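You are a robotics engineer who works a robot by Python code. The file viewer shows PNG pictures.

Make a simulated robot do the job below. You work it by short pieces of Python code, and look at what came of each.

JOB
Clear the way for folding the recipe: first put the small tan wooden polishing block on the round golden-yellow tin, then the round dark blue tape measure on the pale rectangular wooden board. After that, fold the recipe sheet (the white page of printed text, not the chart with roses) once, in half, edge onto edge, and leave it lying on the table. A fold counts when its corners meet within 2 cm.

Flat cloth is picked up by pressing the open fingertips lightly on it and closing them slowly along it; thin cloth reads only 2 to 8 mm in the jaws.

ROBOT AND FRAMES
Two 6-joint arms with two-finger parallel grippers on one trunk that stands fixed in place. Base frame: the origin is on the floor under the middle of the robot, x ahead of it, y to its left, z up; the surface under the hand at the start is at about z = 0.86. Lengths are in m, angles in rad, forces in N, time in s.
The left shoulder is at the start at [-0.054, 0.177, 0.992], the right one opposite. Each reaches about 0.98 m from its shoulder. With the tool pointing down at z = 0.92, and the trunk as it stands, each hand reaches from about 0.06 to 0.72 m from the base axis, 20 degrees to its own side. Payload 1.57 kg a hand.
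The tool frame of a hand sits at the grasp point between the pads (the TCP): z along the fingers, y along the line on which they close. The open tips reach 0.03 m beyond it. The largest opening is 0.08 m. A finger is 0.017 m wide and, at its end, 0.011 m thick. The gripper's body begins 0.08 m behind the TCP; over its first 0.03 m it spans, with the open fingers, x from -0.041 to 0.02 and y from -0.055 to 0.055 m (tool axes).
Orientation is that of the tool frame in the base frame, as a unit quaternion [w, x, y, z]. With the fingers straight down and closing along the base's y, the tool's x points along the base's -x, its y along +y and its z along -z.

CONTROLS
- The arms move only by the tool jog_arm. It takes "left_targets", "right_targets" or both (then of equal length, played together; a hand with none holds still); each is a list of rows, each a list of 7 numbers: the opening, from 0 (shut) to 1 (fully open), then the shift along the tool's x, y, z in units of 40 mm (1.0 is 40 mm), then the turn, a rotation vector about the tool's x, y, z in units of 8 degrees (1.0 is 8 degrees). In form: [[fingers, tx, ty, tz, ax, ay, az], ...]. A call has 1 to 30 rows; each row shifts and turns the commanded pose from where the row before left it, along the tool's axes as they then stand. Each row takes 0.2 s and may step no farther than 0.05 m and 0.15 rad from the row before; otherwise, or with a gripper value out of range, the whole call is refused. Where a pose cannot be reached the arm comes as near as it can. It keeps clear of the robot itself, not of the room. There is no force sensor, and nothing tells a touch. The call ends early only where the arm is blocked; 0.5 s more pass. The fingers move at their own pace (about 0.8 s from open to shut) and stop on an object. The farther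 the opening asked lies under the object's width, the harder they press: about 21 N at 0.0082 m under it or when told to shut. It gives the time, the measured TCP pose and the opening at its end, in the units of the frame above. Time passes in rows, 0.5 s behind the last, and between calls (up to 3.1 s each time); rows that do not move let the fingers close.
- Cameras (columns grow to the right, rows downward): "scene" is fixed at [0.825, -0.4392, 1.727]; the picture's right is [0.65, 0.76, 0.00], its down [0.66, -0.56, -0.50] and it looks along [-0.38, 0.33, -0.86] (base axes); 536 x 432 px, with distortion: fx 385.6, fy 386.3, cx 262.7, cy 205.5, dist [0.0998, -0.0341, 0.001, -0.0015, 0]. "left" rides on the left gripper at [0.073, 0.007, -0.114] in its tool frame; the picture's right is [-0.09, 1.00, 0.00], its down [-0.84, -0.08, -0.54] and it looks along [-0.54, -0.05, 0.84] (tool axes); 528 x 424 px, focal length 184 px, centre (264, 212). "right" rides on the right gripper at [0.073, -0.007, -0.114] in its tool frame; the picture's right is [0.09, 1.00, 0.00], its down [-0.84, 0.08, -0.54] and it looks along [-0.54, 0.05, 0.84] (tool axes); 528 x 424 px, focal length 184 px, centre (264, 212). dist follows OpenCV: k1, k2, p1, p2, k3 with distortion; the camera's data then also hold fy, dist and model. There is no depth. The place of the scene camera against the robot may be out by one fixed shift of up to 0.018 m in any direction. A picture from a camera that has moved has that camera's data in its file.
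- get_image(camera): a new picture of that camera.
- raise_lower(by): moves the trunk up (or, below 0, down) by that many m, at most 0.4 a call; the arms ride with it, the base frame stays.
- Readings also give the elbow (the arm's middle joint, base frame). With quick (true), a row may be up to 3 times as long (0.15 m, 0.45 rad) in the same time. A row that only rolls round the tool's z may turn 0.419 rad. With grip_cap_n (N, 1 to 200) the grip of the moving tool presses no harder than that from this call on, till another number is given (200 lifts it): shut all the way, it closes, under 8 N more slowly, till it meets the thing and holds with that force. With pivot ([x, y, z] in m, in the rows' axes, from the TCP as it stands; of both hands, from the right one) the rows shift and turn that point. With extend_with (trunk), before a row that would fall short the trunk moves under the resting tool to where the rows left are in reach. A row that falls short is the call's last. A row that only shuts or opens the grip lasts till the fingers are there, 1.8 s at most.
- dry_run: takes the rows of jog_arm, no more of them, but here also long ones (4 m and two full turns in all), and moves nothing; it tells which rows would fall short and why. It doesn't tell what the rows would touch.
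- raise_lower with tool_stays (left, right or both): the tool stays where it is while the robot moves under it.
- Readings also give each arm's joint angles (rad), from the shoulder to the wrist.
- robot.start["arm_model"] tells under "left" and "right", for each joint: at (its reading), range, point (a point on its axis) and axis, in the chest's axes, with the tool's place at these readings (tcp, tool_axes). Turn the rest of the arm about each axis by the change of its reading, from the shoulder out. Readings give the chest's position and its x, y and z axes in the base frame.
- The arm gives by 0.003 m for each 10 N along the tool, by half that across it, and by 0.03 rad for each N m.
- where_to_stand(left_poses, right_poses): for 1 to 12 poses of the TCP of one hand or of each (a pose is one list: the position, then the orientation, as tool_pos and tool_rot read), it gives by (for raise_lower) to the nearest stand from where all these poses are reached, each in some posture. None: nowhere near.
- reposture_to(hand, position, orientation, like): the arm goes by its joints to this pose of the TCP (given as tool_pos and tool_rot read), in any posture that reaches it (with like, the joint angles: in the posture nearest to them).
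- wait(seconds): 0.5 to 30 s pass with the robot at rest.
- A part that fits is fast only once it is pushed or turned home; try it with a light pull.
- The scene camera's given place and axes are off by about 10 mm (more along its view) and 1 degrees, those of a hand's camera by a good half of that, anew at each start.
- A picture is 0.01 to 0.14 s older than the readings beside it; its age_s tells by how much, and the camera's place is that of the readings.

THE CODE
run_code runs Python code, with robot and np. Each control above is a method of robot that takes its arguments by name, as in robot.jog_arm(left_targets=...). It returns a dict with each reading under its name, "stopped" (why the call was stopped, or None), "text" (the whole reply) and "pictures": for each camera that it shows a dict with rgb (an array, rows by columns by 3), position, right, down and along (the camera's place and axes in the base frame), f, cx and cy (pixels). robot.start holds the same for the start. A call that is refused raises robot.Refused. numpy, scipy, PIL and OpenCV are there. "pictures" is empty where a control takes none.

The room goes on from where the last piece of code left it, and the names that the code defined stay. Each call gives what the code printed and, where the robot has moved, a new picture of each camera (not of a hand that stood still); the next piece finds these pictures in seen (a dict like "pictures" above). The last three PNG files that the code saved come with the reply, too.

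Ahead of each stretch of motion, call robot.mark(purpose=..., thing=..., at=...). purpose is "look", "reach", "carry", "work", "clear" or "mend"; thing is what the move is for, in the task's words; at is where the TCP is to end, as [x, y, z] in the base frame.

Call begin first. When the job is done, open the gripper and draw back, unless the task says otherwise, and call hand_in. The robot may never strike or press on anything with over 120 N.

Request:
begin()

```text
The code runs in /workdir/runs/start0.
clock: 0.0
left_tool_pos: [0.4385, 0.016, 1.1619]
left_tool_rot: [0.0, 0.0, 1.0, 0.0]
left_width: 0.08
left_joint angles: [-0.354, 0.197, 0.0, 1.187, -0.049, 1.438, 0.356]
left_elbow: [0.0553, 0.1537, 1.3187]
right_tool_pos: [0.4099, -0.3859, 1.1383]
right_tool_rot: [-0.001, 0.001, 1.0, 0.0]
right_width: 0.0798
right_joint angles: [0.476, 0.159, 0.0, 1.285, 0.066, 1.443, -0.48]
right_elbow: [0.0432, -0.202, 1.3231]
trunk travel left (down, up): [-0.275, 0.053]
chest position: [-0.0835, -0.0003, 0.998]
chest axes: [[0.9899, -0.0002, -0.1418], [0.0002, 1.0, 0.0], [0.1418, 0.0, 0.9899]]
at 0 s; pictures: scene, right, left
```

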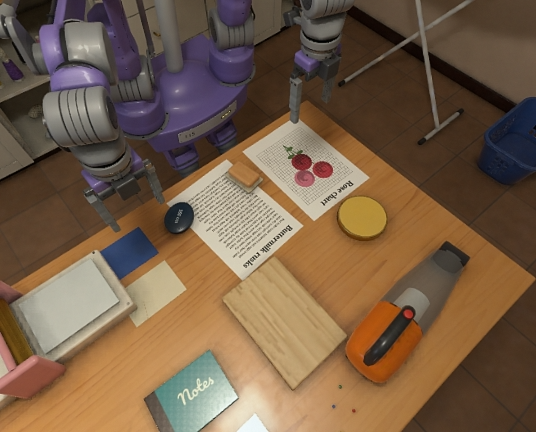

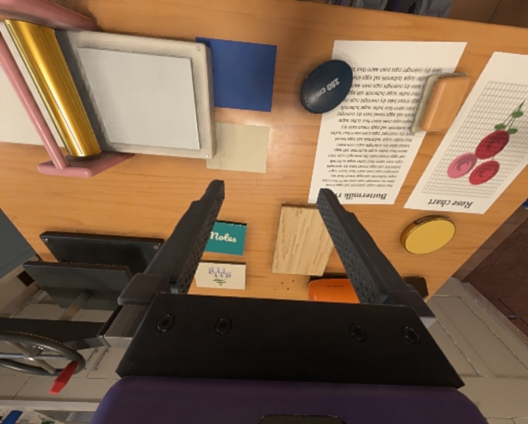

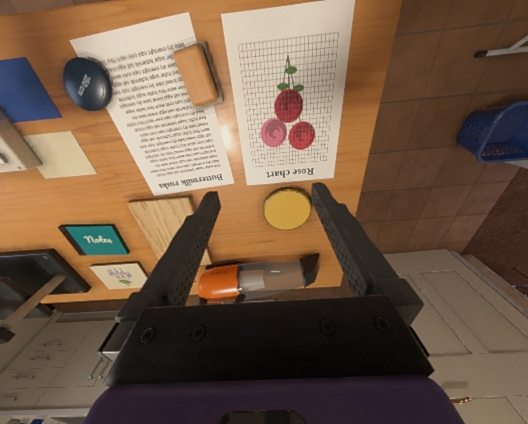

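```python
import numpy as np, cv2, json
from PIL import Image
st=robot.start
print(st.keys())
for k,v in st.items():
    if k not in('pictures','text'): print(k,v)
for c,p in st['pictures'].items():
    print(c,{k:v for k,v in p.items() if k!='rgb'})
    im=Image.fromarray(p['rgb']); im.resize((im.width*3,im.height*3),Image.LANCZOS).save(f's0_{c}.png')
import os; print(os.listdir('.'))
```

```text
dict_keys(['stopped', 'text', 'clock', 'left_tool_pos', 'left_tool_rot', 'left_width', 'left_joint angles', 'left_elbow', 'right_tool_pos', 'right_tool_rot', 'right_width', 'right_joint angles', 'right_elbow', 'trunk travel left (down, up)', 'chest position', 'chest axes', 'pictures', 'arm_model'])
stopped None
clock 0.0
left_tool_pos [0.4385, 0.016, 1.1619]
left_tool_rot [0.0, 0.0, 1.0, 0.0]
left_width 0.08
left_joint angles [-0.354, 0.197, 0.0, 1.187, -0.049, 1.438, 0.356]
left_elbow [0.0553, 0.1537, 1.3187]
right_tool_pos [0.4099, -0.3859, 1.1383]
right_tool_rot [-0.001, 0.001, 1.0, 0.0]
right_width 0.0798
right_joint angles [0.476, 0.159, 0.0, 1.285, 0.066, 1.443, -0.48]
right_elbow [0.0432, -0.202, 1.3231]
trunk travel left (down, up) [-0.275, 0.053]
chest position [-0.0835, -0.0003, 0.998]
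chest axes [[0.9899, -0.0002, -0.1418], [0.0002, 1.0, 0.0], [0.1418, 0.0, 0.9899]]
arm_model {'left': {'at': [-0.35378, 0.19722, 0.0, 1.18717, -0.04957, 1.43728, 0.35675], 'range': [[-2.25147, 2.25147], [-0.90757, 1.46608], [0.0, 0.0], [0.48869, 2.9147], [-2.86234, 2.86234], [-2.00713, 2.00713], [-3.00197, 3.00197]], 'point': [[0.03, 0.1766, -0.1619], [0.03, 0.1766, 0.0], [0.0489, 0.1696, 0.101], [0.0931, 0.1533, 0.3365], [0.3687, 0.0515, 0.4551], [0.4625, 0.0169, 0.4551], [0.4717, 0.0169, 0.3908]], 'axis': [[0.0, 0.0, 1.0], [0.0, 0.0, 0.0], [0.0, 0.0, 0.0], [0.0, 0.0, 0.0], [-0.9381, 0.3464, 0.0], [0.3459, 0.9369, 0.0496], [-0.1419, 0.0, 0.9899]], 'slides': [False, False, False, False, False, False, False], 'tcp': [0.4937, 0.0169, 0.2373], 'tool_axes': [[-0.9899, 0.0002, -0.1419], [0.0002, 1.0, 0.0], [0.1419, 0.0, -0.9899]]}, 'right': {'at': [0.47578, 0.15935, 0.0, 1.28491, 0.06562, 1.44391, -0.47979], 'range': [[-2.25147, 2.25147], [-0.90757, 1.46608], [0.0, 0.0], [0.48869, 2.9147], [-2.86234, 2.86234], [-2.00713, 2.00713], [-3.00197, 3.00197]], 'point': [[0.03, -0.1766, -0.1619], [0.03, -0.1766, 0.0], [0.0445, -0.184, 0.1017], [0.0784, -0.2015, 0.3389], [0.3486, -0.3407, 0.4282], [0.4375, -0.3865, 0.4282], [0.4467, -0.3865, 0.3639]], 'axis': [[0.0, 0.0, -1.0], [0.0, 0.0, 0.0], [0.0, 0.0, 0.0], [0.0, 0.0, 0.0], [0.8889, -0.4581, 0.0], [0.4571, 0.887, 0.0657], [0.1424, -0.0001, -0.9898]], 'slides': [False, False, False, False, False, False, False], 'tcp': [0.4688, -0.3866, 0.2104], 'tool_axes': [[-0.9898, 0.0002, -0.1424], [0.0002, 1.0, -0.0001], [0.1424, -0.0001, -0.9898]]}}
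scene {'position': array([ 0.825 , -0.4392,  1.727 ]), 'right': array([0.647 , 0.7625, 0.    ]), 'down': array([ 0.6583, -0.5586, -0.5045]), 'along': array([-0.3847,  0.3264, -0.8634]), 'f': 385.6, 'cx': 262.7, 'cy': 205.5, 'fy': 386.3, 'dist': array([ 0.0998, -0.0341,  0.001 , -0.0015,  0.    ]), 'model': 'radial', 'age_s': 0.04}
right {'position': array([ 0.3384, -0.393 ,  1.2529]), 'right': array([-0.0914,  0.9958, -0.0016]), 'down': array([0.8363, 0.0777, 0.5428]), 'along': array([ 0.5407,  0.0482, -0.8399]), 'f': 184.0, 'cx': 264.0, 'cy': 212.0, 'age_s': 0.027}
left {'position': array([0.366 , 0.0226, 1.2747]), 'right': array([ 9.300e-02,  9.957e-01, -1.000e-04]), 'down': array([ 0.8367, -0.0781,  0.5421]), 'along': array([ 0.5397, -0.0506, -0.8404]), 'f': 184.0, 'cx': 264.0, 'cy': 212.0, 'age_s': 0.048}
['now.json', '.link', '.new', '.mark', 's0_right.png', '.shown', 's0_scene.png', 'printed.txt', 'pics', 's0_left.png']
at 0 s; pictures: s0_scene.png, s0_right.png, s0_left.png
```

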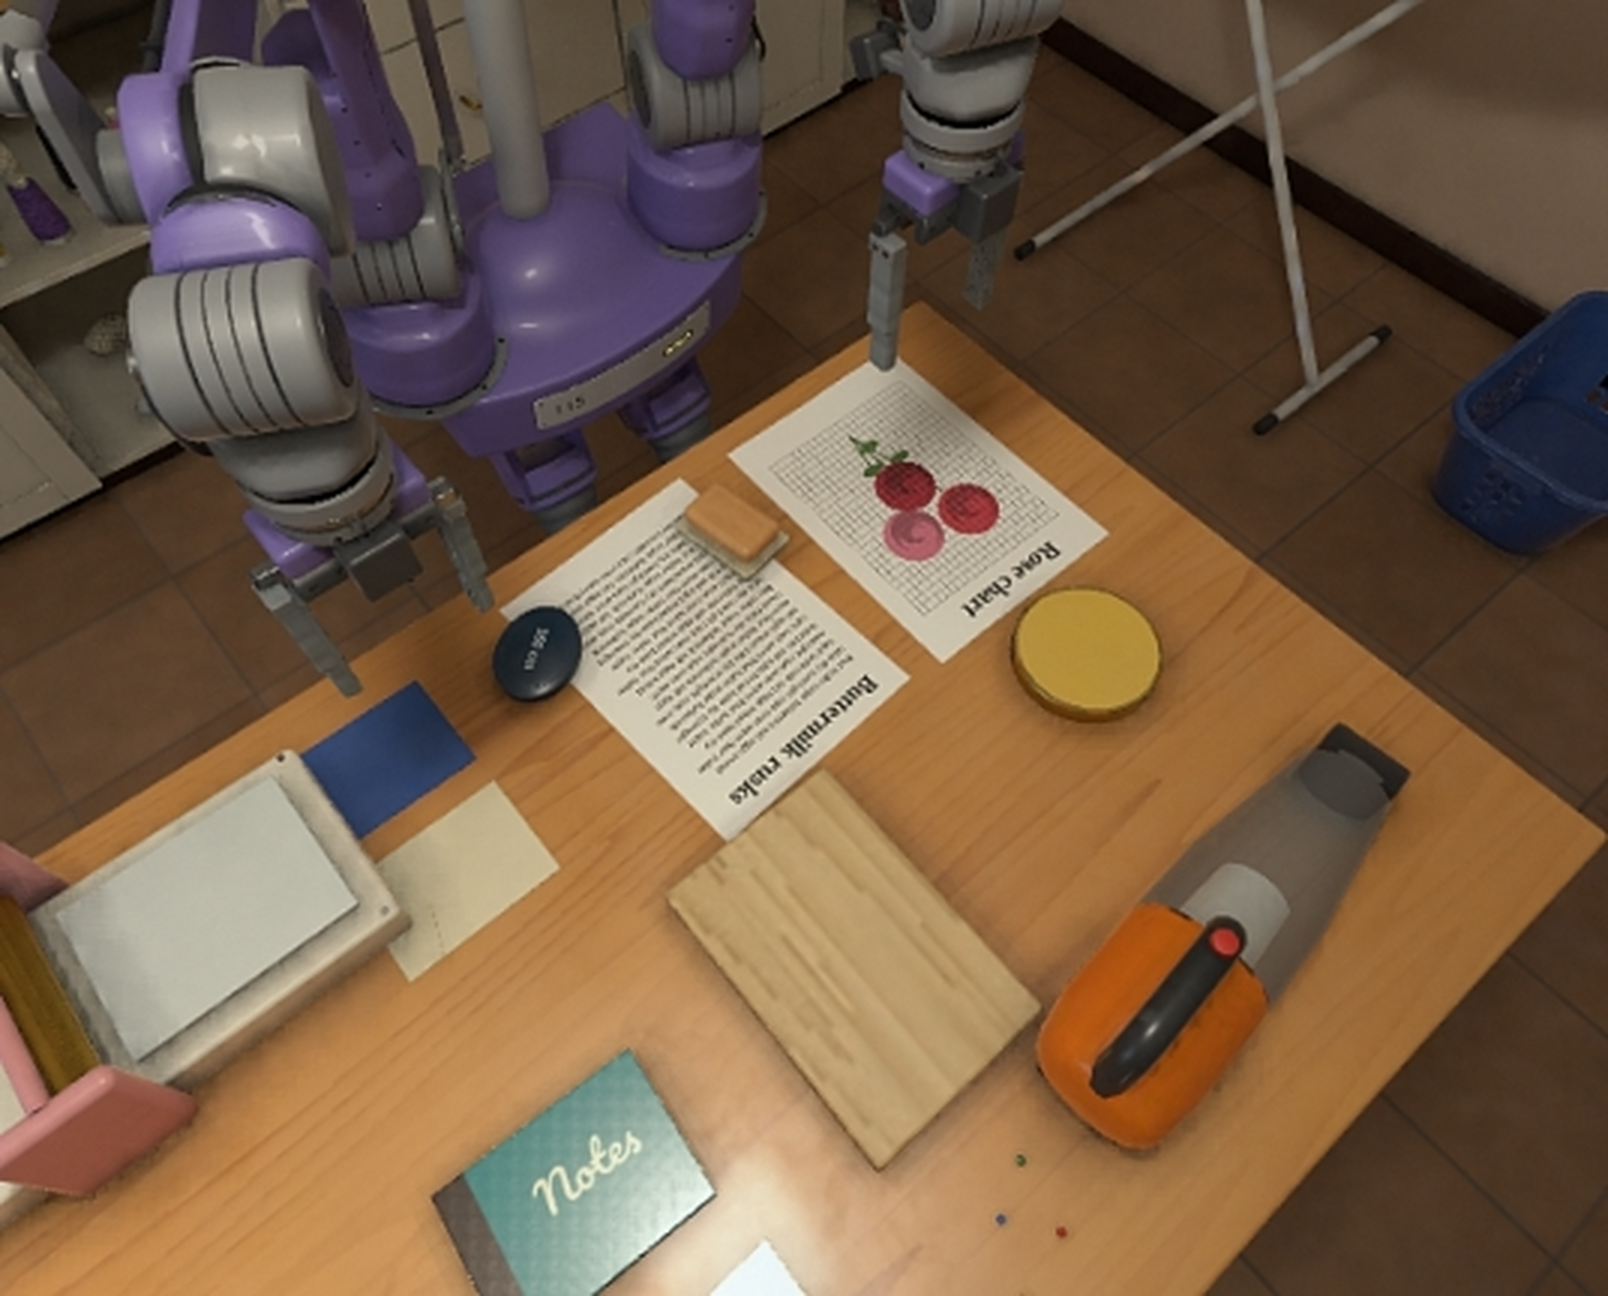

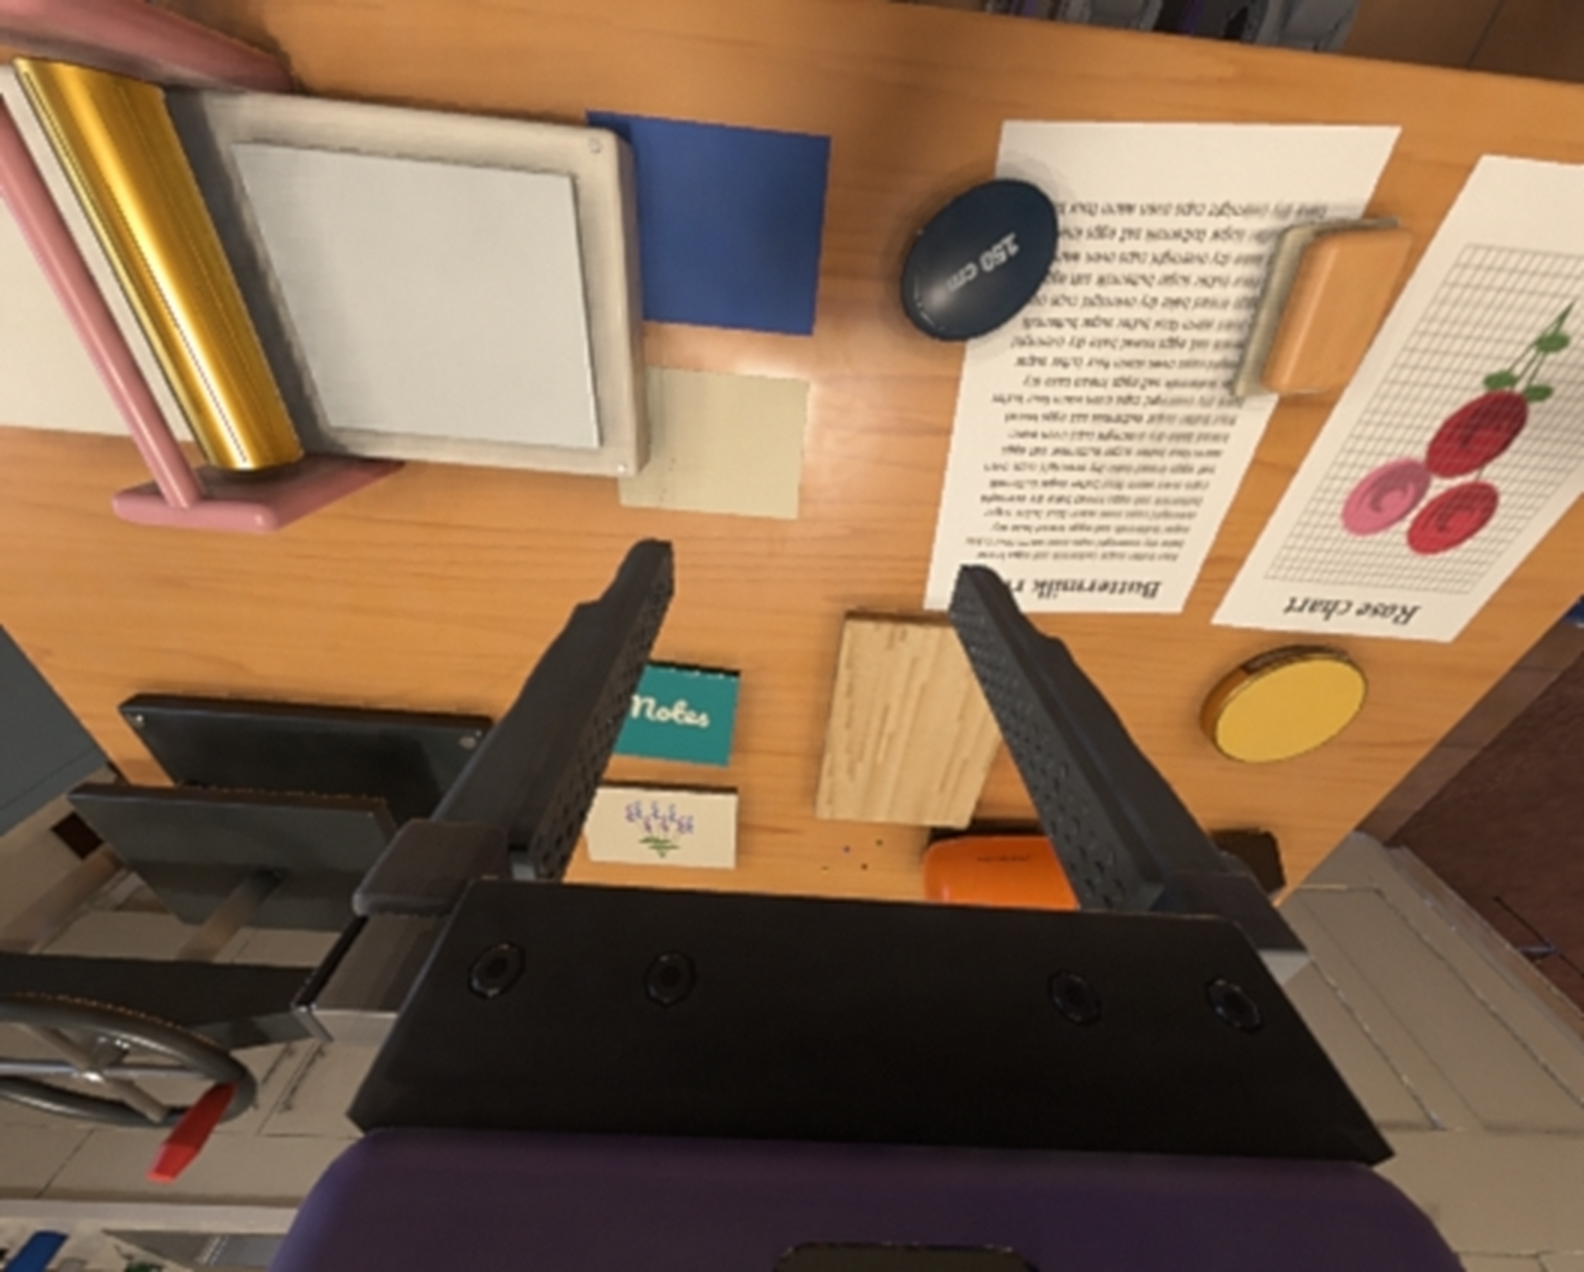

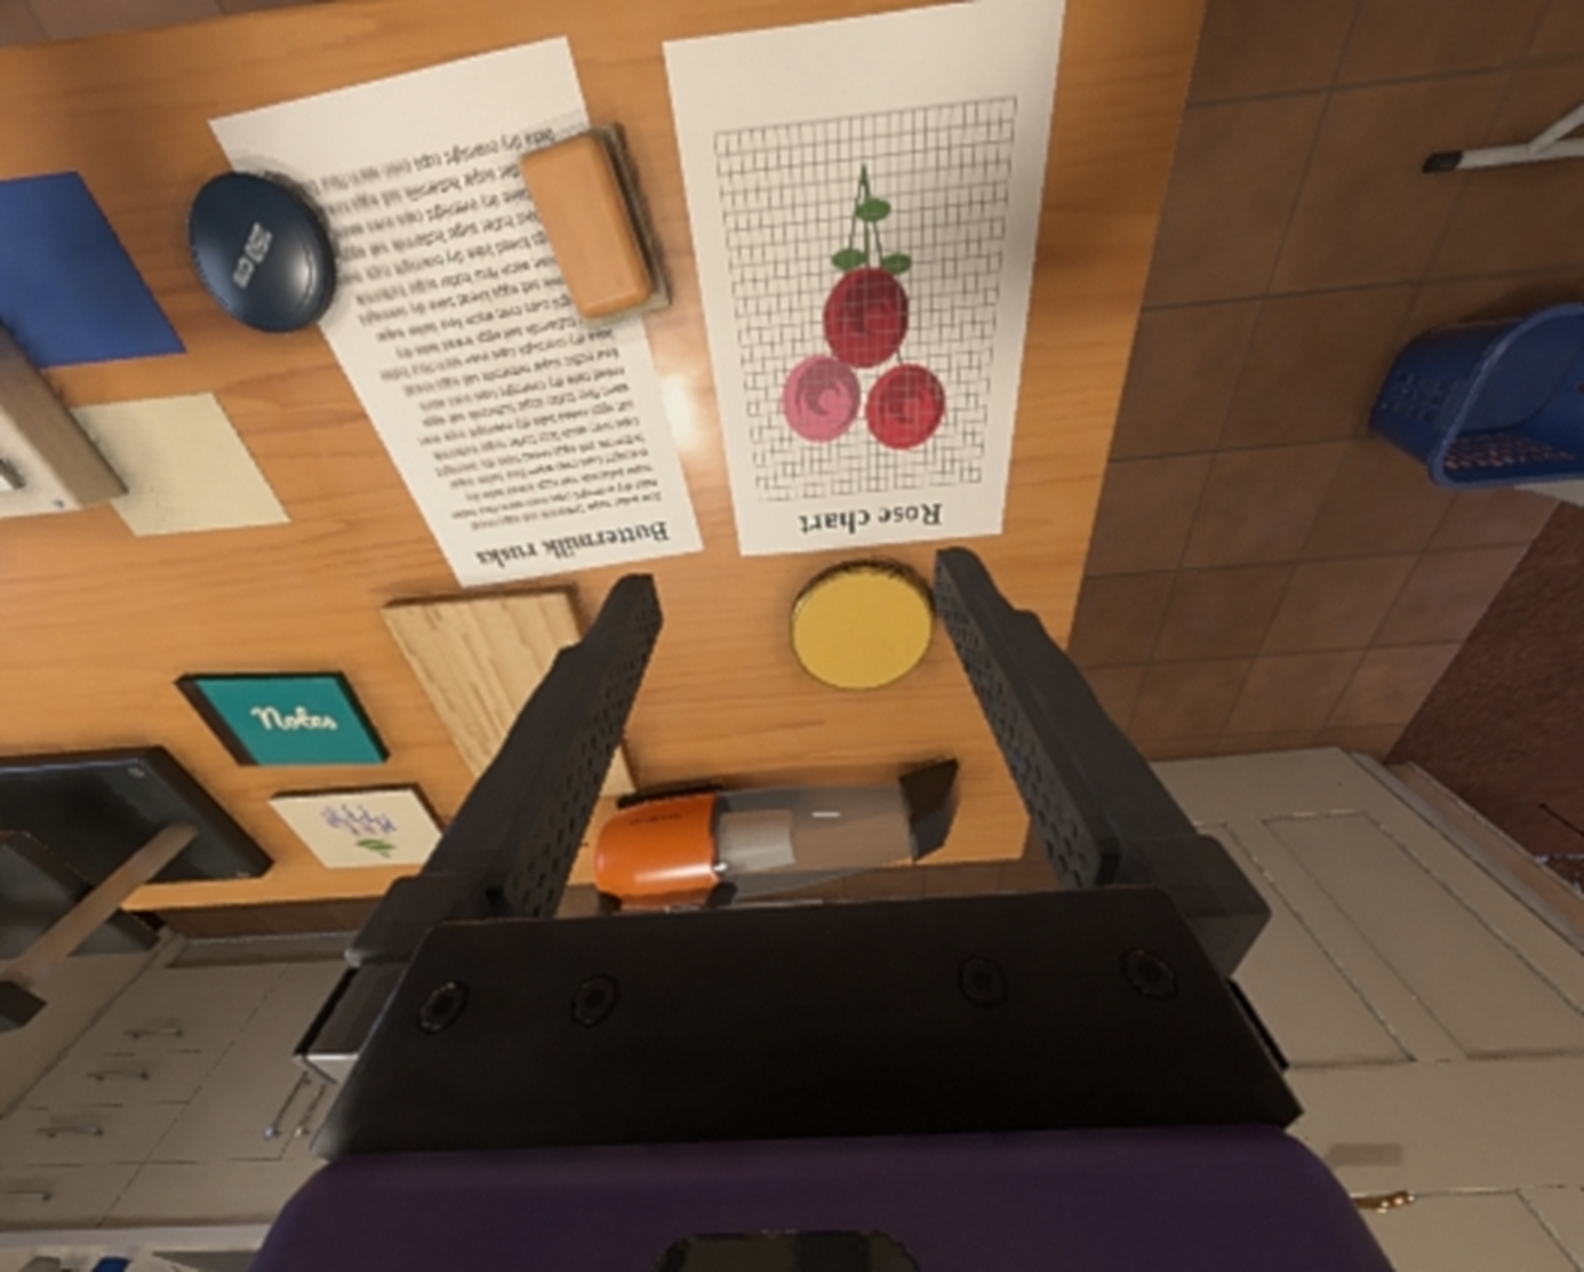

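```python
from scipy.spatial.transform import Rotation as Rot
from scipy.optimize import least_squares
np.set_printoptions(precision=4,suppress=True,linewidth=160)
P0=st['pictures']
def camR(p): return np.stack([p['right'],p['down'],p['along']],1)
def ray(p,uv):
    u,v=uv
    if 'dist' in p and p.get('dist') is not None:
        K=np.array([[p['f'],0,p['cx']],[0,p.get('fy',p['f']),p['cy']],[0,0,1]])
        xy=cv2.undistortPoints(np.array([[[u,v]]],float),K,np.array(p['dist'],float))[0,0]
    else: xy=np.array([(u-p['cx'])/p['f'],(v-p['cy'])/p['f']])
    d=camR(p)@np.array([xy[0],xy[1],1]); return d/np.linalg.norm(d)
def onz(p,uv,z):
    d=ray(p,uv); o=np.array(p['position']); return o+d*(z-o[2])/d[2]
def proj(p,X):
    X=np.asarray(X,float); c=(X-p['position'])@camR(p); x=c[...,0]/c[...,2]; y=c[...,1]/c[...,2]
    if 'dist' in p and p.get('dist') is not None:
        k1,k2,p1,p2,k3=p['dist']; r2=x*x+y*y; s=1+k1*r2+k2*r2*r2+k3*r2**3
        x,y=x*s+2*p1*x*y+p2*(r2+2*x*x), y*s+p1*(r2+2*y*y)+2*p2*x*y
    return np.stack([p['f']*x+p['cx'],p.get('fy',p['f'])*y+p['cy']],-1)
def tri(obs):
    A=np.zeros((3,3));b=np.zeros(3)
    for p,uv in obs:
        d=ray(p,uv);M=np.eye(3)-np.outer(d,d);A+=M;b+=M@p['position']
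    X=np.linalg.solve(A,b); return X,[np.round(proj(p,X)-uv,1) for p,uv in obs]
F={
'rNL':dict(scene=(683,479),right=(1401,127),left=(567,37)),
'rNR':dict(scene=(500,611),right=(1004,121),left=(209,121)),
'rFL':dict(scene=(910,677),right=(1182,612),left=(704,550)),
'rFR':dict(scene=(726,841),right=(924,609),left=(462,586)),
'cNR':dict(scene=(728,455),right=(1483,156),left=(664,43)),
'cFR':dict(scene=(943,661),right=(1212,623),left=(742,555)),
'cFL':dict(scene=(1108,533),right=(1452,641),left=(1001,533)),
'bNL':dict(scene=(416,681),right=(830,137),left=(78,172)),
'bFL':dict(scene=(476,758),right=(812,334),left=(185,352)),
'kNL':dict(scene=(494,781),right=(808,381),left=(213,394)),
'kFL':dict(scene=(558,867),right=(797,519),left=(290,521)),
'kFR':dict(scene=(411,981),right=(620,505),left=(137,536)),
}
for k,o in F.items():
    X,r=tri([(P0[c],np.array(uv)/3) for c,uv in o.items()])
    X2,r2=tri([(P0[c],np.array(uv)/3) for c,uv in o.items() if c!='scene'])
    print(k,X,X2,r2,[onz(P0[c],np.array(uv)/3,0.86)[:2] for c,uv in o.items()])
def crop(p,box,s,name,grid=10):
    x0,y0,x1,y1=box
    im=Image.fromarray(p['rgb']).crop(box).resize(((x1-x0)*s,(y1-y0)*s),Image.BICUBIC)
    a=np.array(im).copy()
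    if grid:
        for x in range((x0//grid+1)*grid,x1,grid):
            cv2.line(a,((x-x0)*s,0),((x-x0)*s,8),(0,255,255),1); cv2.putText(a,str(x),((x-x0)*s-12,20),0,0.4,(0,255,255),1)
        for y in range((y0//grid+1)*grid,y1,grid):
            cv2.line(a,(0,(y-y0)*s),(8,(y-y0)*s),(0,255,255),1); cv2.putText(a,str(y),(10,(y-y0)*s+4),0,0.4,(0,255,255),1)
    Image.fromarray(a).save(name)
crop(P0['scene'],(150,140,290,250),10,'a.png')
crop(P0['right'],(290,20,490,150),8,'b.png')
crop(P0['left'],(50,0,250,130),8,'c.png')
```

```text
rNL [ 0.2485 -0.084   0.8564] [ 0.2463 -0.0839  0.866 ] [array([-2. ,  2.9]), array([-0.8, -3.2])] [array([ 0.2626, -0.0903]), array([ 0.2414, -0.0783]), array([ 0.2481, -0.0853])]
rNR [ 0.2626 -0.2934  0.8567] [ 0.2612 -0.2903  0.8658] [array([-0.5,  1.5]), array([-0.8, -1.4])] [array([ 0.2733, -0.2977]), array([ 0.2583, -0.2885]), array([ 0.2615, -0.2945])]
rFL [ 0.5426 -0.0636  0.8596] [ 0.5349 -0.0628  0.8722] [array([-0.3,  1.1]), array([-0.1, -1.1])] [array([ 0.5499, -0.0713]), array([ 0.5382, -0.0529]), array([ 0.5429, -0.0658])]
rFR [ 0.557  -0.2727  0.8598] [ 0.5509 -0.268   0.8695] [array([-0.1,  0.4]), array([-0. , -0.4])] [array([ 0.5612, -0.2786]), array([ 0.555 , -0.2649]), array([ 0.5564, -0.2752])]
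cNR [ 0.2555 -0.0339  0.858 ] [ 0.2536 -0.034   0.8675] [array([-2.2,  2.7]), array([-0.5, -3.2])] [array([ 0.2678, -0.0407]), array([ 0.2484, -0.026 ]), array([ 0.255, -0.035])]
cFR [ 0.55   -0.0332  0.86  ] [ 0.5423 -0.0337  0.8721] [array([-0.3,  0.9]), array([-0., -1.])] [array([ 0.5569, -0.0395]), array([ 0.5461, -0.023 ]), array([ 0.5501, -0.0357])]
cFL [0.5498 0.1745 0.8592] [0.5397 0.1667 0.8761] [array([-0.5,  1.3]), array([ 0. , -1.5])] [array([0.5587, 0.1644]), array([0.5445, 0.1889]), array([0.5504, 0.1728])]
bNL [ 0.2761 -0.3842  0.8558] [ 0.2751 -0.3795  0.8654] [array([-0.2,  1. ]), array([-0.6, -0.9])] [array([ 0.2857, -0.3874]), array([ 0.273 , -0.3793]), array([ 0.2752, -0.3847])]
bFL [ 0.3696 -0.3841  0.8577] [ 0.367  -0.3789  0.8679] [array([-0.2,  1. ]), array([-0.4, -0.9])] [array([ 0.3767, -0.3875]), array([ 0.366 , -0.3786]), array([ 0.3686, -0.387 ])]
kNL [ 0.3962 -0.3838  0.857 ] [ 0.3933 -0.3785  0.8669] [array([-0.1,  0.7]), array([-0.3, -0.6])] [array([ 0.4027, -0.3874]), array([ 0.3931, -0.3782]), array([ 0.395 , -0.3855])]
kFL [ 0.4896 -0.3835  0.8589] [ 0.4847 -0.3767  0.8694] [array([-0.1,  0.3]), array([-0.1, -0.3])] [array([ 0.4937, -0.3887]), array([ 0.4876, -0.3762]), array([ 0.4882, -0.3863])]
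kFR [ 0.4908 -0.5128  0.8579] [ 0.4859 -0.5044  0.8685] [array([-0. ,  0.1]), array([-0. , -0.1])] [array([ 0.4945, -0.5151]), array([ 0.4888, -0.5068]), array([ 0.4887, -0.5156])]
at 0 s; pictures: a.png, b.png, c.png
```

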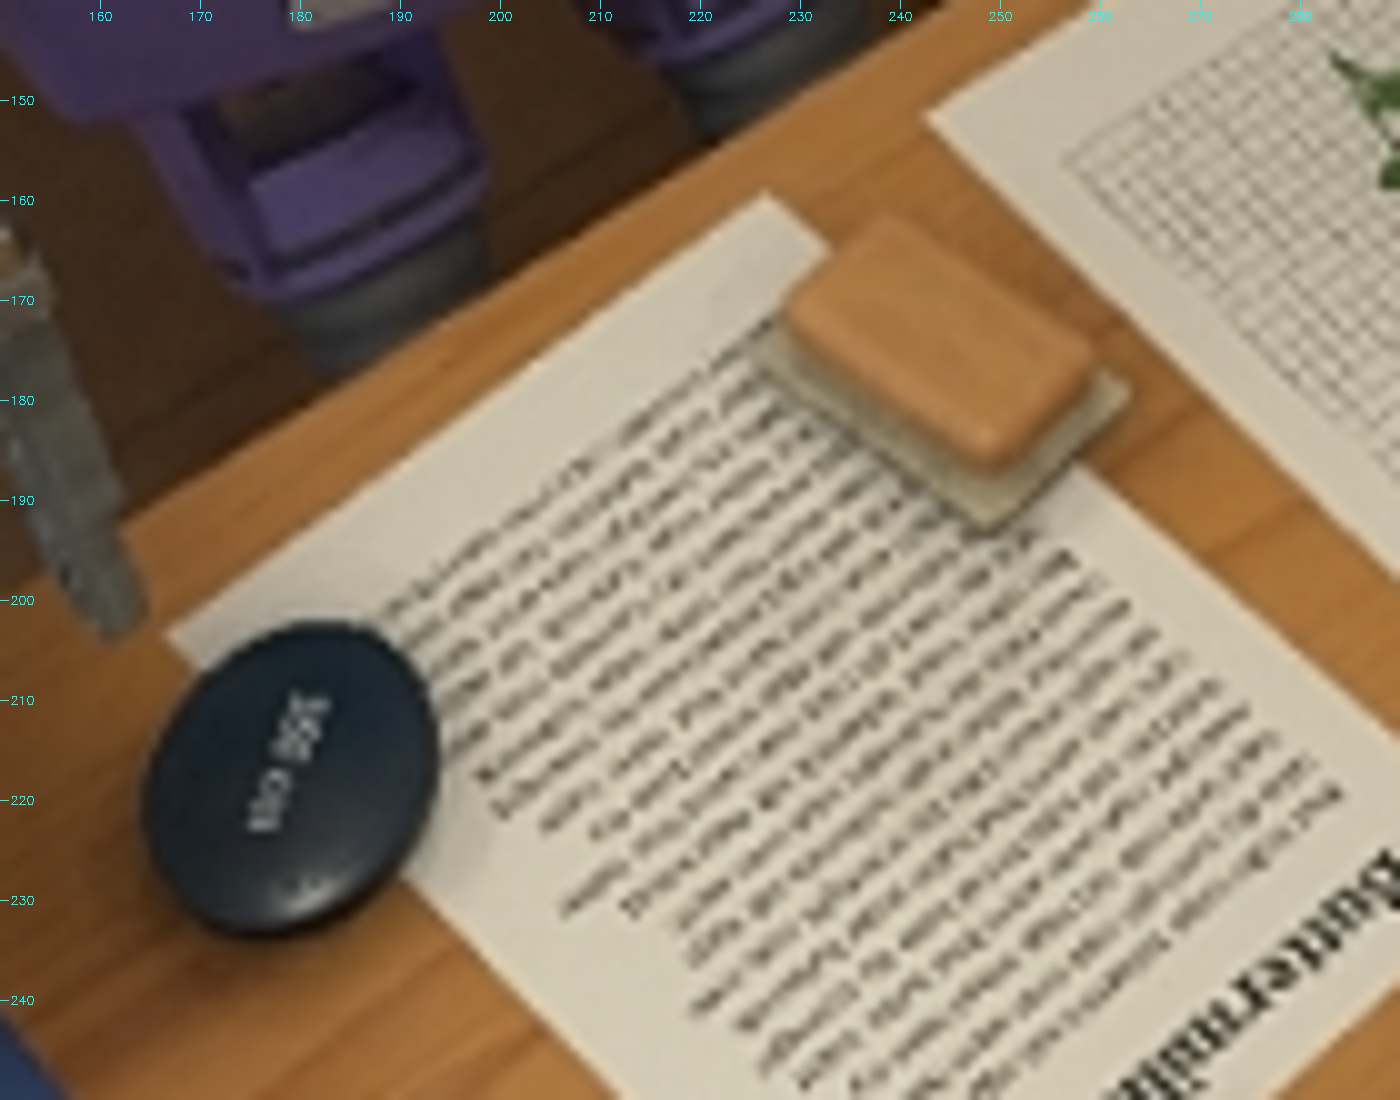

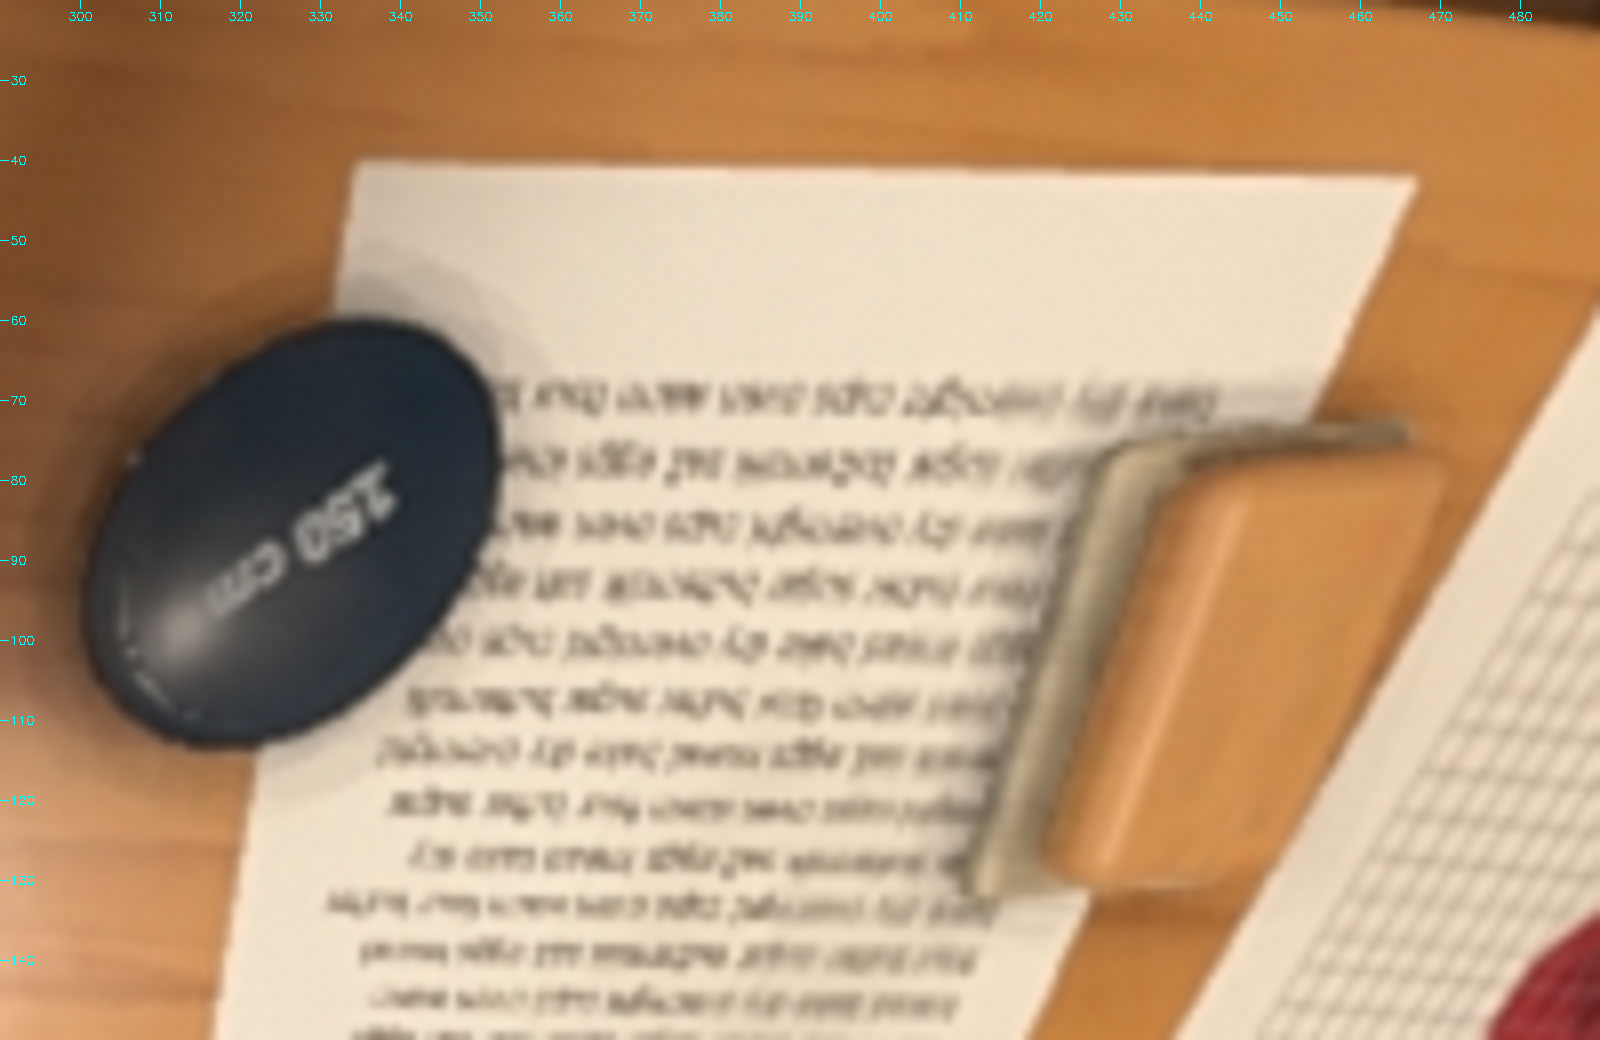

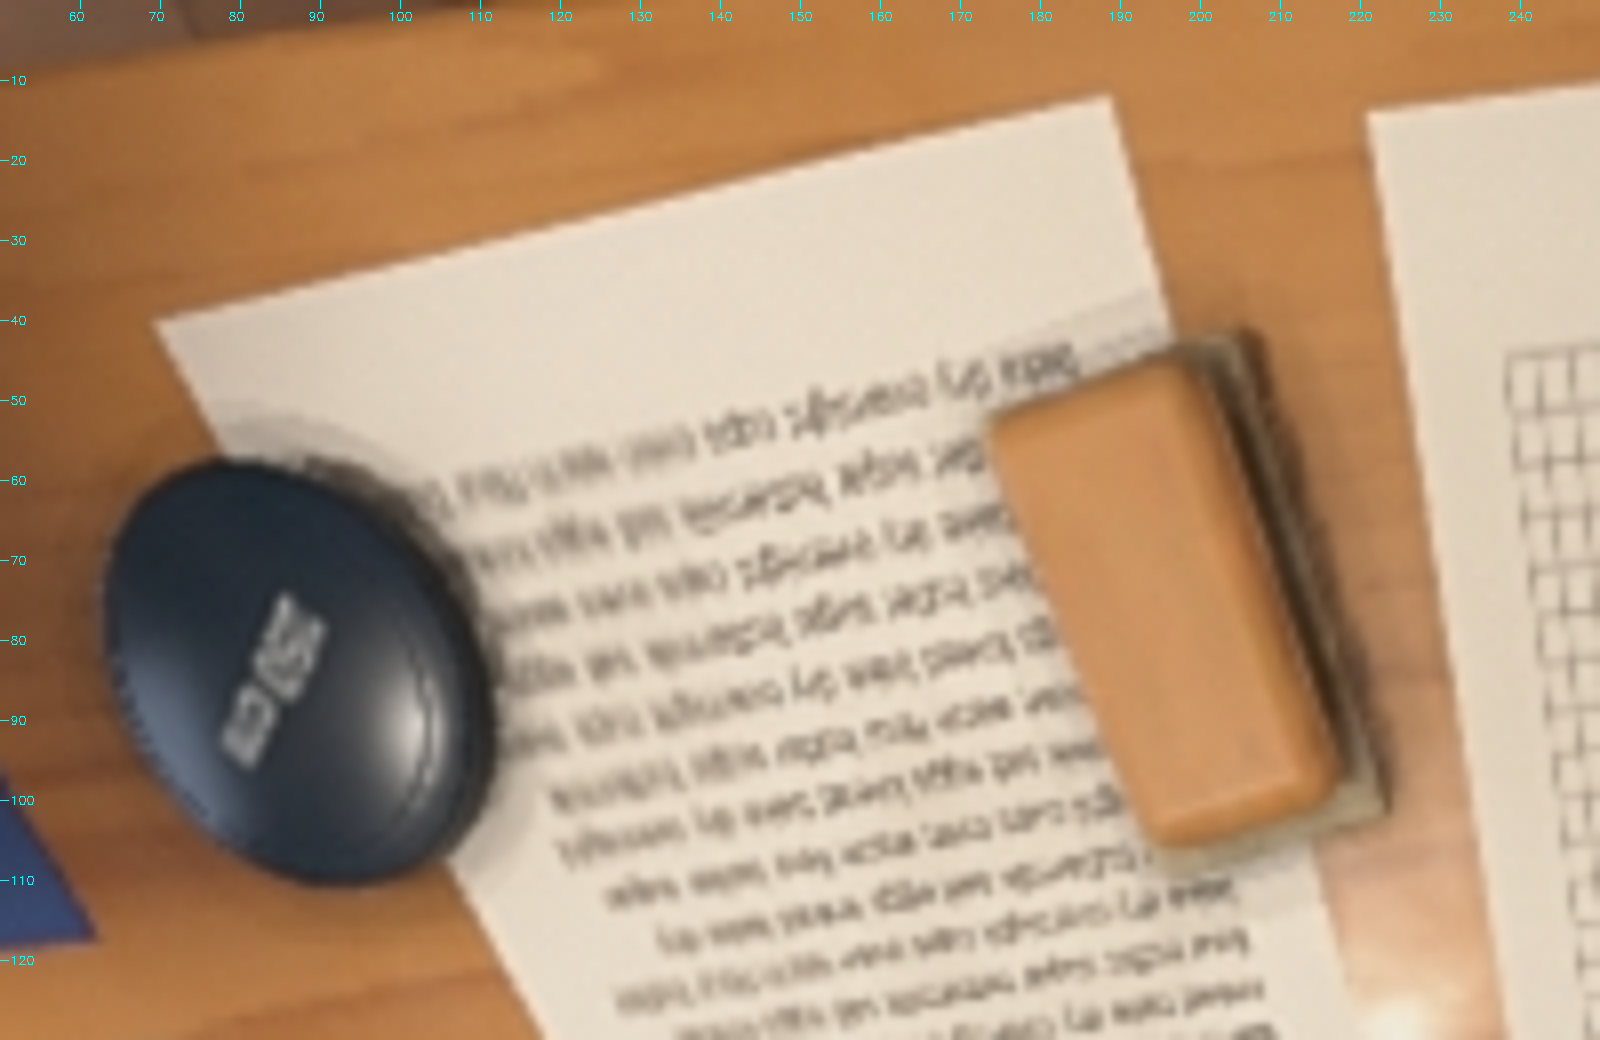

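```python
def q2R(q): return Rot.from_quat([q[1],q[2],q[3],q[0]]).as_matrix()
def corr(p,d):
    # d: 3 shift + 3 rotvec, in camera axes
    R=camR(p); U,_,Vt=np.linalg.svd(R); R=U@Vt
    R2=R@Rot.from_rotvec(d[3:]).as_matrix(); q=dict(p); q['position']=np.array(p['position'])+R@d[:3]
    q['right'],q['down'],q['along']=R2[:,0],R2[:,1],R2[:,2]; return q
names=list(F); cams=['scene','right','left']
def res(x):
    D={c:x[6*i:6*i+6] for i,c in enumerate(cams)}; z=x[18]; XY=x[19:].reshape(-1,2); r=[]
    Pc={c:corr(P0[c],D[c]) for c in cams}
    for k,xy in zip(names,XY):
        for c,uv in F[k].items(): r+=list((proj(Pc[c],[*xy,z])-np.array(uv)/3)/0.4)
    r+=list(D['scene'][:3]/0.010)+list(D['scene'][3:]/0.012)
    for c in('right','left'): r+=list(D[c][:3]/0.004)+list(D[c][3:]/0.007)
    r.append((z-0.86)/0.005)
    return np.array(r)
x0=np.r_[np.zeros(18),0.86,np.concatenate([onz(P0['left'],np.array(F[k]['left'])/3,0.86)[:2] for k in names])]
s=least_squares(res,x0); x=s.x
print('cost',s.cost,'z',x[18]); D={c:x[6*i:6*i+6] for i,c in enumerate(cams)}; print(D)
cov=np.linalg.inv(s.jac.T@s.jac); print('sd z',np.sqrt(cov[18,18]), np.sqrt(np.diag(cov))[19:23])
W=dict(zip(names,x[19:].reshape(-1,2))); print(W)
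n=np.linalg.norm
print(n(W['rNL']-W['rNR']),n(W['rFL']-W['rFR']),n(W['rNL']-W['rFL']),n(W['rNR']-W['rFR']),n(W['cNR']-W['cFR']),n(W['cFL']-W['cFR']))
C0={c:corr(P0[c],D[c]) for c in cams}; ZT=x[18]
def T3(**o): return tri([(C0[c],np.array(uv,float)) for c,uv in o.items()])
print('tape text',T3(scene=(178.8,216.2),right=(327.5,87.5),left=(84.3,85)))
print('block felt FR',T3(scene=(248.7,192.5),right=(411.5,131.5),left=(195,110)))
print('block felt FL',T3(scene=(263,178.5),left=(223.5,101)))
print('block felt NR',T3(scene=(224.5,175),right=(428,76)))
print('block top FR',T3(scene=(248.7,183.5),right=(428,130),left=(194,104)))
print('block top NR',T3(scene=(228.5,169.5),right=(446,80),left=(173.5,53)))
print('block top NL',T3(scene=(239,161.5),right=(471,78),left=(197,45)))
print('block top FL',T3(scene=(259.5,175),right=(447,128),left=(213,97.5)))
print('tin top',T3(scene=(1088/3,648/3),right=(1290/3,708/3),left=(862/3,630/3)))
print('board NR',T3(scene=(667/3,895/3),right=(847/3,620/3),left=(384/3,606/3)))
print('board NL',T3(scene=(820/3,768/3),left=(567/3,593/3)))
print('board FR',T3(scene=(879/3,1163/3),right=(817/3,818/3)))
print('board FL',T3(scene=(1042/3,1003/3),right=(967/3,826/3),left=(633/3,793/3)))
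for c,pts in dict(scene=[(162,192),(240,138),(306,100)],right=[(330,4),(520,28)],left=[(2,16),(100,3)]).items():
    print('edge',c,[onz(C0[c],p,ZT)[:2] for p in pts])
def ortho(p,z,xr=(0.18,0.85),yr=(-0.5,0.25),s=1600):
    xs=np.arange(xr[1],xr[0],-1/s); ys=np.arange(yr[1],yr[0],-1/s)
    X,Y=np.meshgrid(xs,ys,indexing='ij'); uv=proj(p,np.stack([X,Y,np.full_like(X,z)],-1))-0.5
    a=cv2.remap(p['rgb'],uv[...,0].astype('f4'),uv[...,1].astype('f4'),cv2.INTER_CUBIC)
    for x in np.arange(np.ceil(xr[0]*20)/20,xr[1],0.05):
        r=int((xr[1]-x)*s); a[max(r,0):r+1,::4]=(0,255,255); cv2.putText(a,f'{x:.2f}',(2,r-2),0,0.45,(0,255,255),1)
    for y in np.arange(np.ceil(yr[0]*20)/20,yr[1],0.05):
        c=int((yr[1]-y)*s); a[::4,max(c,0):c+1]=(0,255,255); cv2.putText(a,f'{y:.2f}',(c+2,12),0,0.45,(0,255,255),1)
    return a
Image.fromarray(ortho(C0['scene'],ZT)).save('a.png')
Image.fromarray(np.hstack([ortho(C0[c],ZT+0.014,(0.25,0.42),(-0.37,-0.22),3500) for c in cams])).save('b.png')
Image.fromarray(np.hstack([ortho(C0[c],ZT+0.03,(0.25,0.42),(-0.17,-0.02),3500) for c in cams])).save('c.png')
```

```text
cost 10.365506410009422 z 0.8627293506204383
{'scene': array([ 0.0086, -0.0002,  0.0003,  0.0133, -0.0114, -0.0022]), 'right': array([-0.002 , -0.0004,  0.0019,  0.004 , -0.0073,  0.006 ]), 'left': array([ 0.0007, -0.0015, -0.0011,  0.0044,  0.0013, -0.002 ])}
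sd z 0.0036427035980684066 [0.0032 0.0031 0.0032 0.003 ]
{'rNL': array([ 0.2454, -0.0841]), 'rNR': array([ 0.2595, -0.2922]), 'rFL': array([ 0.5378, -0.0636]), 'rFR': array([ 0.5518, -0.2717]), 'cNR': array([ 0.2522, -0.0337]), 'cFR': array([ 0.5453, -0.0334]), 'cFL': array([0.545, 0.173]), 'bNL': array([ 0.2732, -0.382 ]), 'bFL': array([ 0.3655, -0.3824]), 'kNL': array([ 0.3921, -0.3818]), 'kFL': array([ 0.4846, -0.3818]), 'kFR': array([ 0.4855, -0.5098])}
0.20860174162139253 0.20859914915380118 0.2931721030200834 0.29306991001303045 0.2930838392992962 0.2064015236522861
tape text (array([ 0.3215, -0.2919,  0.8795]), [array([ 0. , -0.1]), array([-0.2,  0. ]), array([0.1, 0.1])])
block felt FR (array([ 0.3764, -0.1109,  0.8719]), [array([0. , 0.3]), array([0.2, 0.3]), array([-0.2, -0.5])])
block felt FL (array([ 0.3672, -0.0533,  0.8738]), [array([0.2, 0. ]), array([-0.3, -0.3])])
block felt NR (array([ 0.2911, -0.127 ,  0.8727]), [array([-0.1,  0.6]), array([ 1.3, -0.5])])
block top FR (array([ 0.3678, -0.1021,  0.8966]), [array([0.2, 0.1]), array([ 0.4, -0.7]), array([-0.2,  0.4])])
block top NR (array([ 0.2968, -0.1141,  0.8953]), [array([ 0.2, -0.1]), array([-0. , -0.4]), array([-0.1,  0.3])])
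block top NL (array([ 0.291 , -0.0749,  0.8924]), [array([ 0. , -0.4]), array([-0.4, -0.3]), array([0.2, 0.8])])
block top FL (array([ 0.3623, -0.0651,  0.893 ]), [array([-0.9,  0.6]), array([ 1.6, -0.4]), array([1., 1.])])
tin top (array([0.6169, 0.0617, 0.877 ]), [array([-0.6, -0.2]), array([-0.7,  0.3]), array([0.6, 0. ])])
board NR (array([ 0.5594, -0.3342,  0.8757]), [array([-0.3,  0.1]), array([ 0.2, -0.4]), array([0.2, 0.4])])
board NL (array([ 0.5579, -0.1793,  0.8776]), [array([0.7, 0.1]), array([-0.6, -0.4])])
board FR (array([ 0.7925, -0.3331,  0.8798]), [array([-0.2,  0.2]), array([0.2, 0. ])])
board FL (array([ 0.7912, -0.1793,  0.8812]), [array([-0.8,  0.3]), array([0.2, 0.4]), array([ 0.4, -0.1])])
edge scene [array([ 0.2211, -0.2821]), array([ 0.2073, -0.0079]), array([0.2202, 0.2427])]
edge right [array([ 0.2217, -0.3103]), array([ 0.223 , -0.0156])]
edge left [array([ 0.2225, -0.3798]), array([ 0.2231, -0.2174])]
at 0 s; pictures: a.png, b.png, c.png
```

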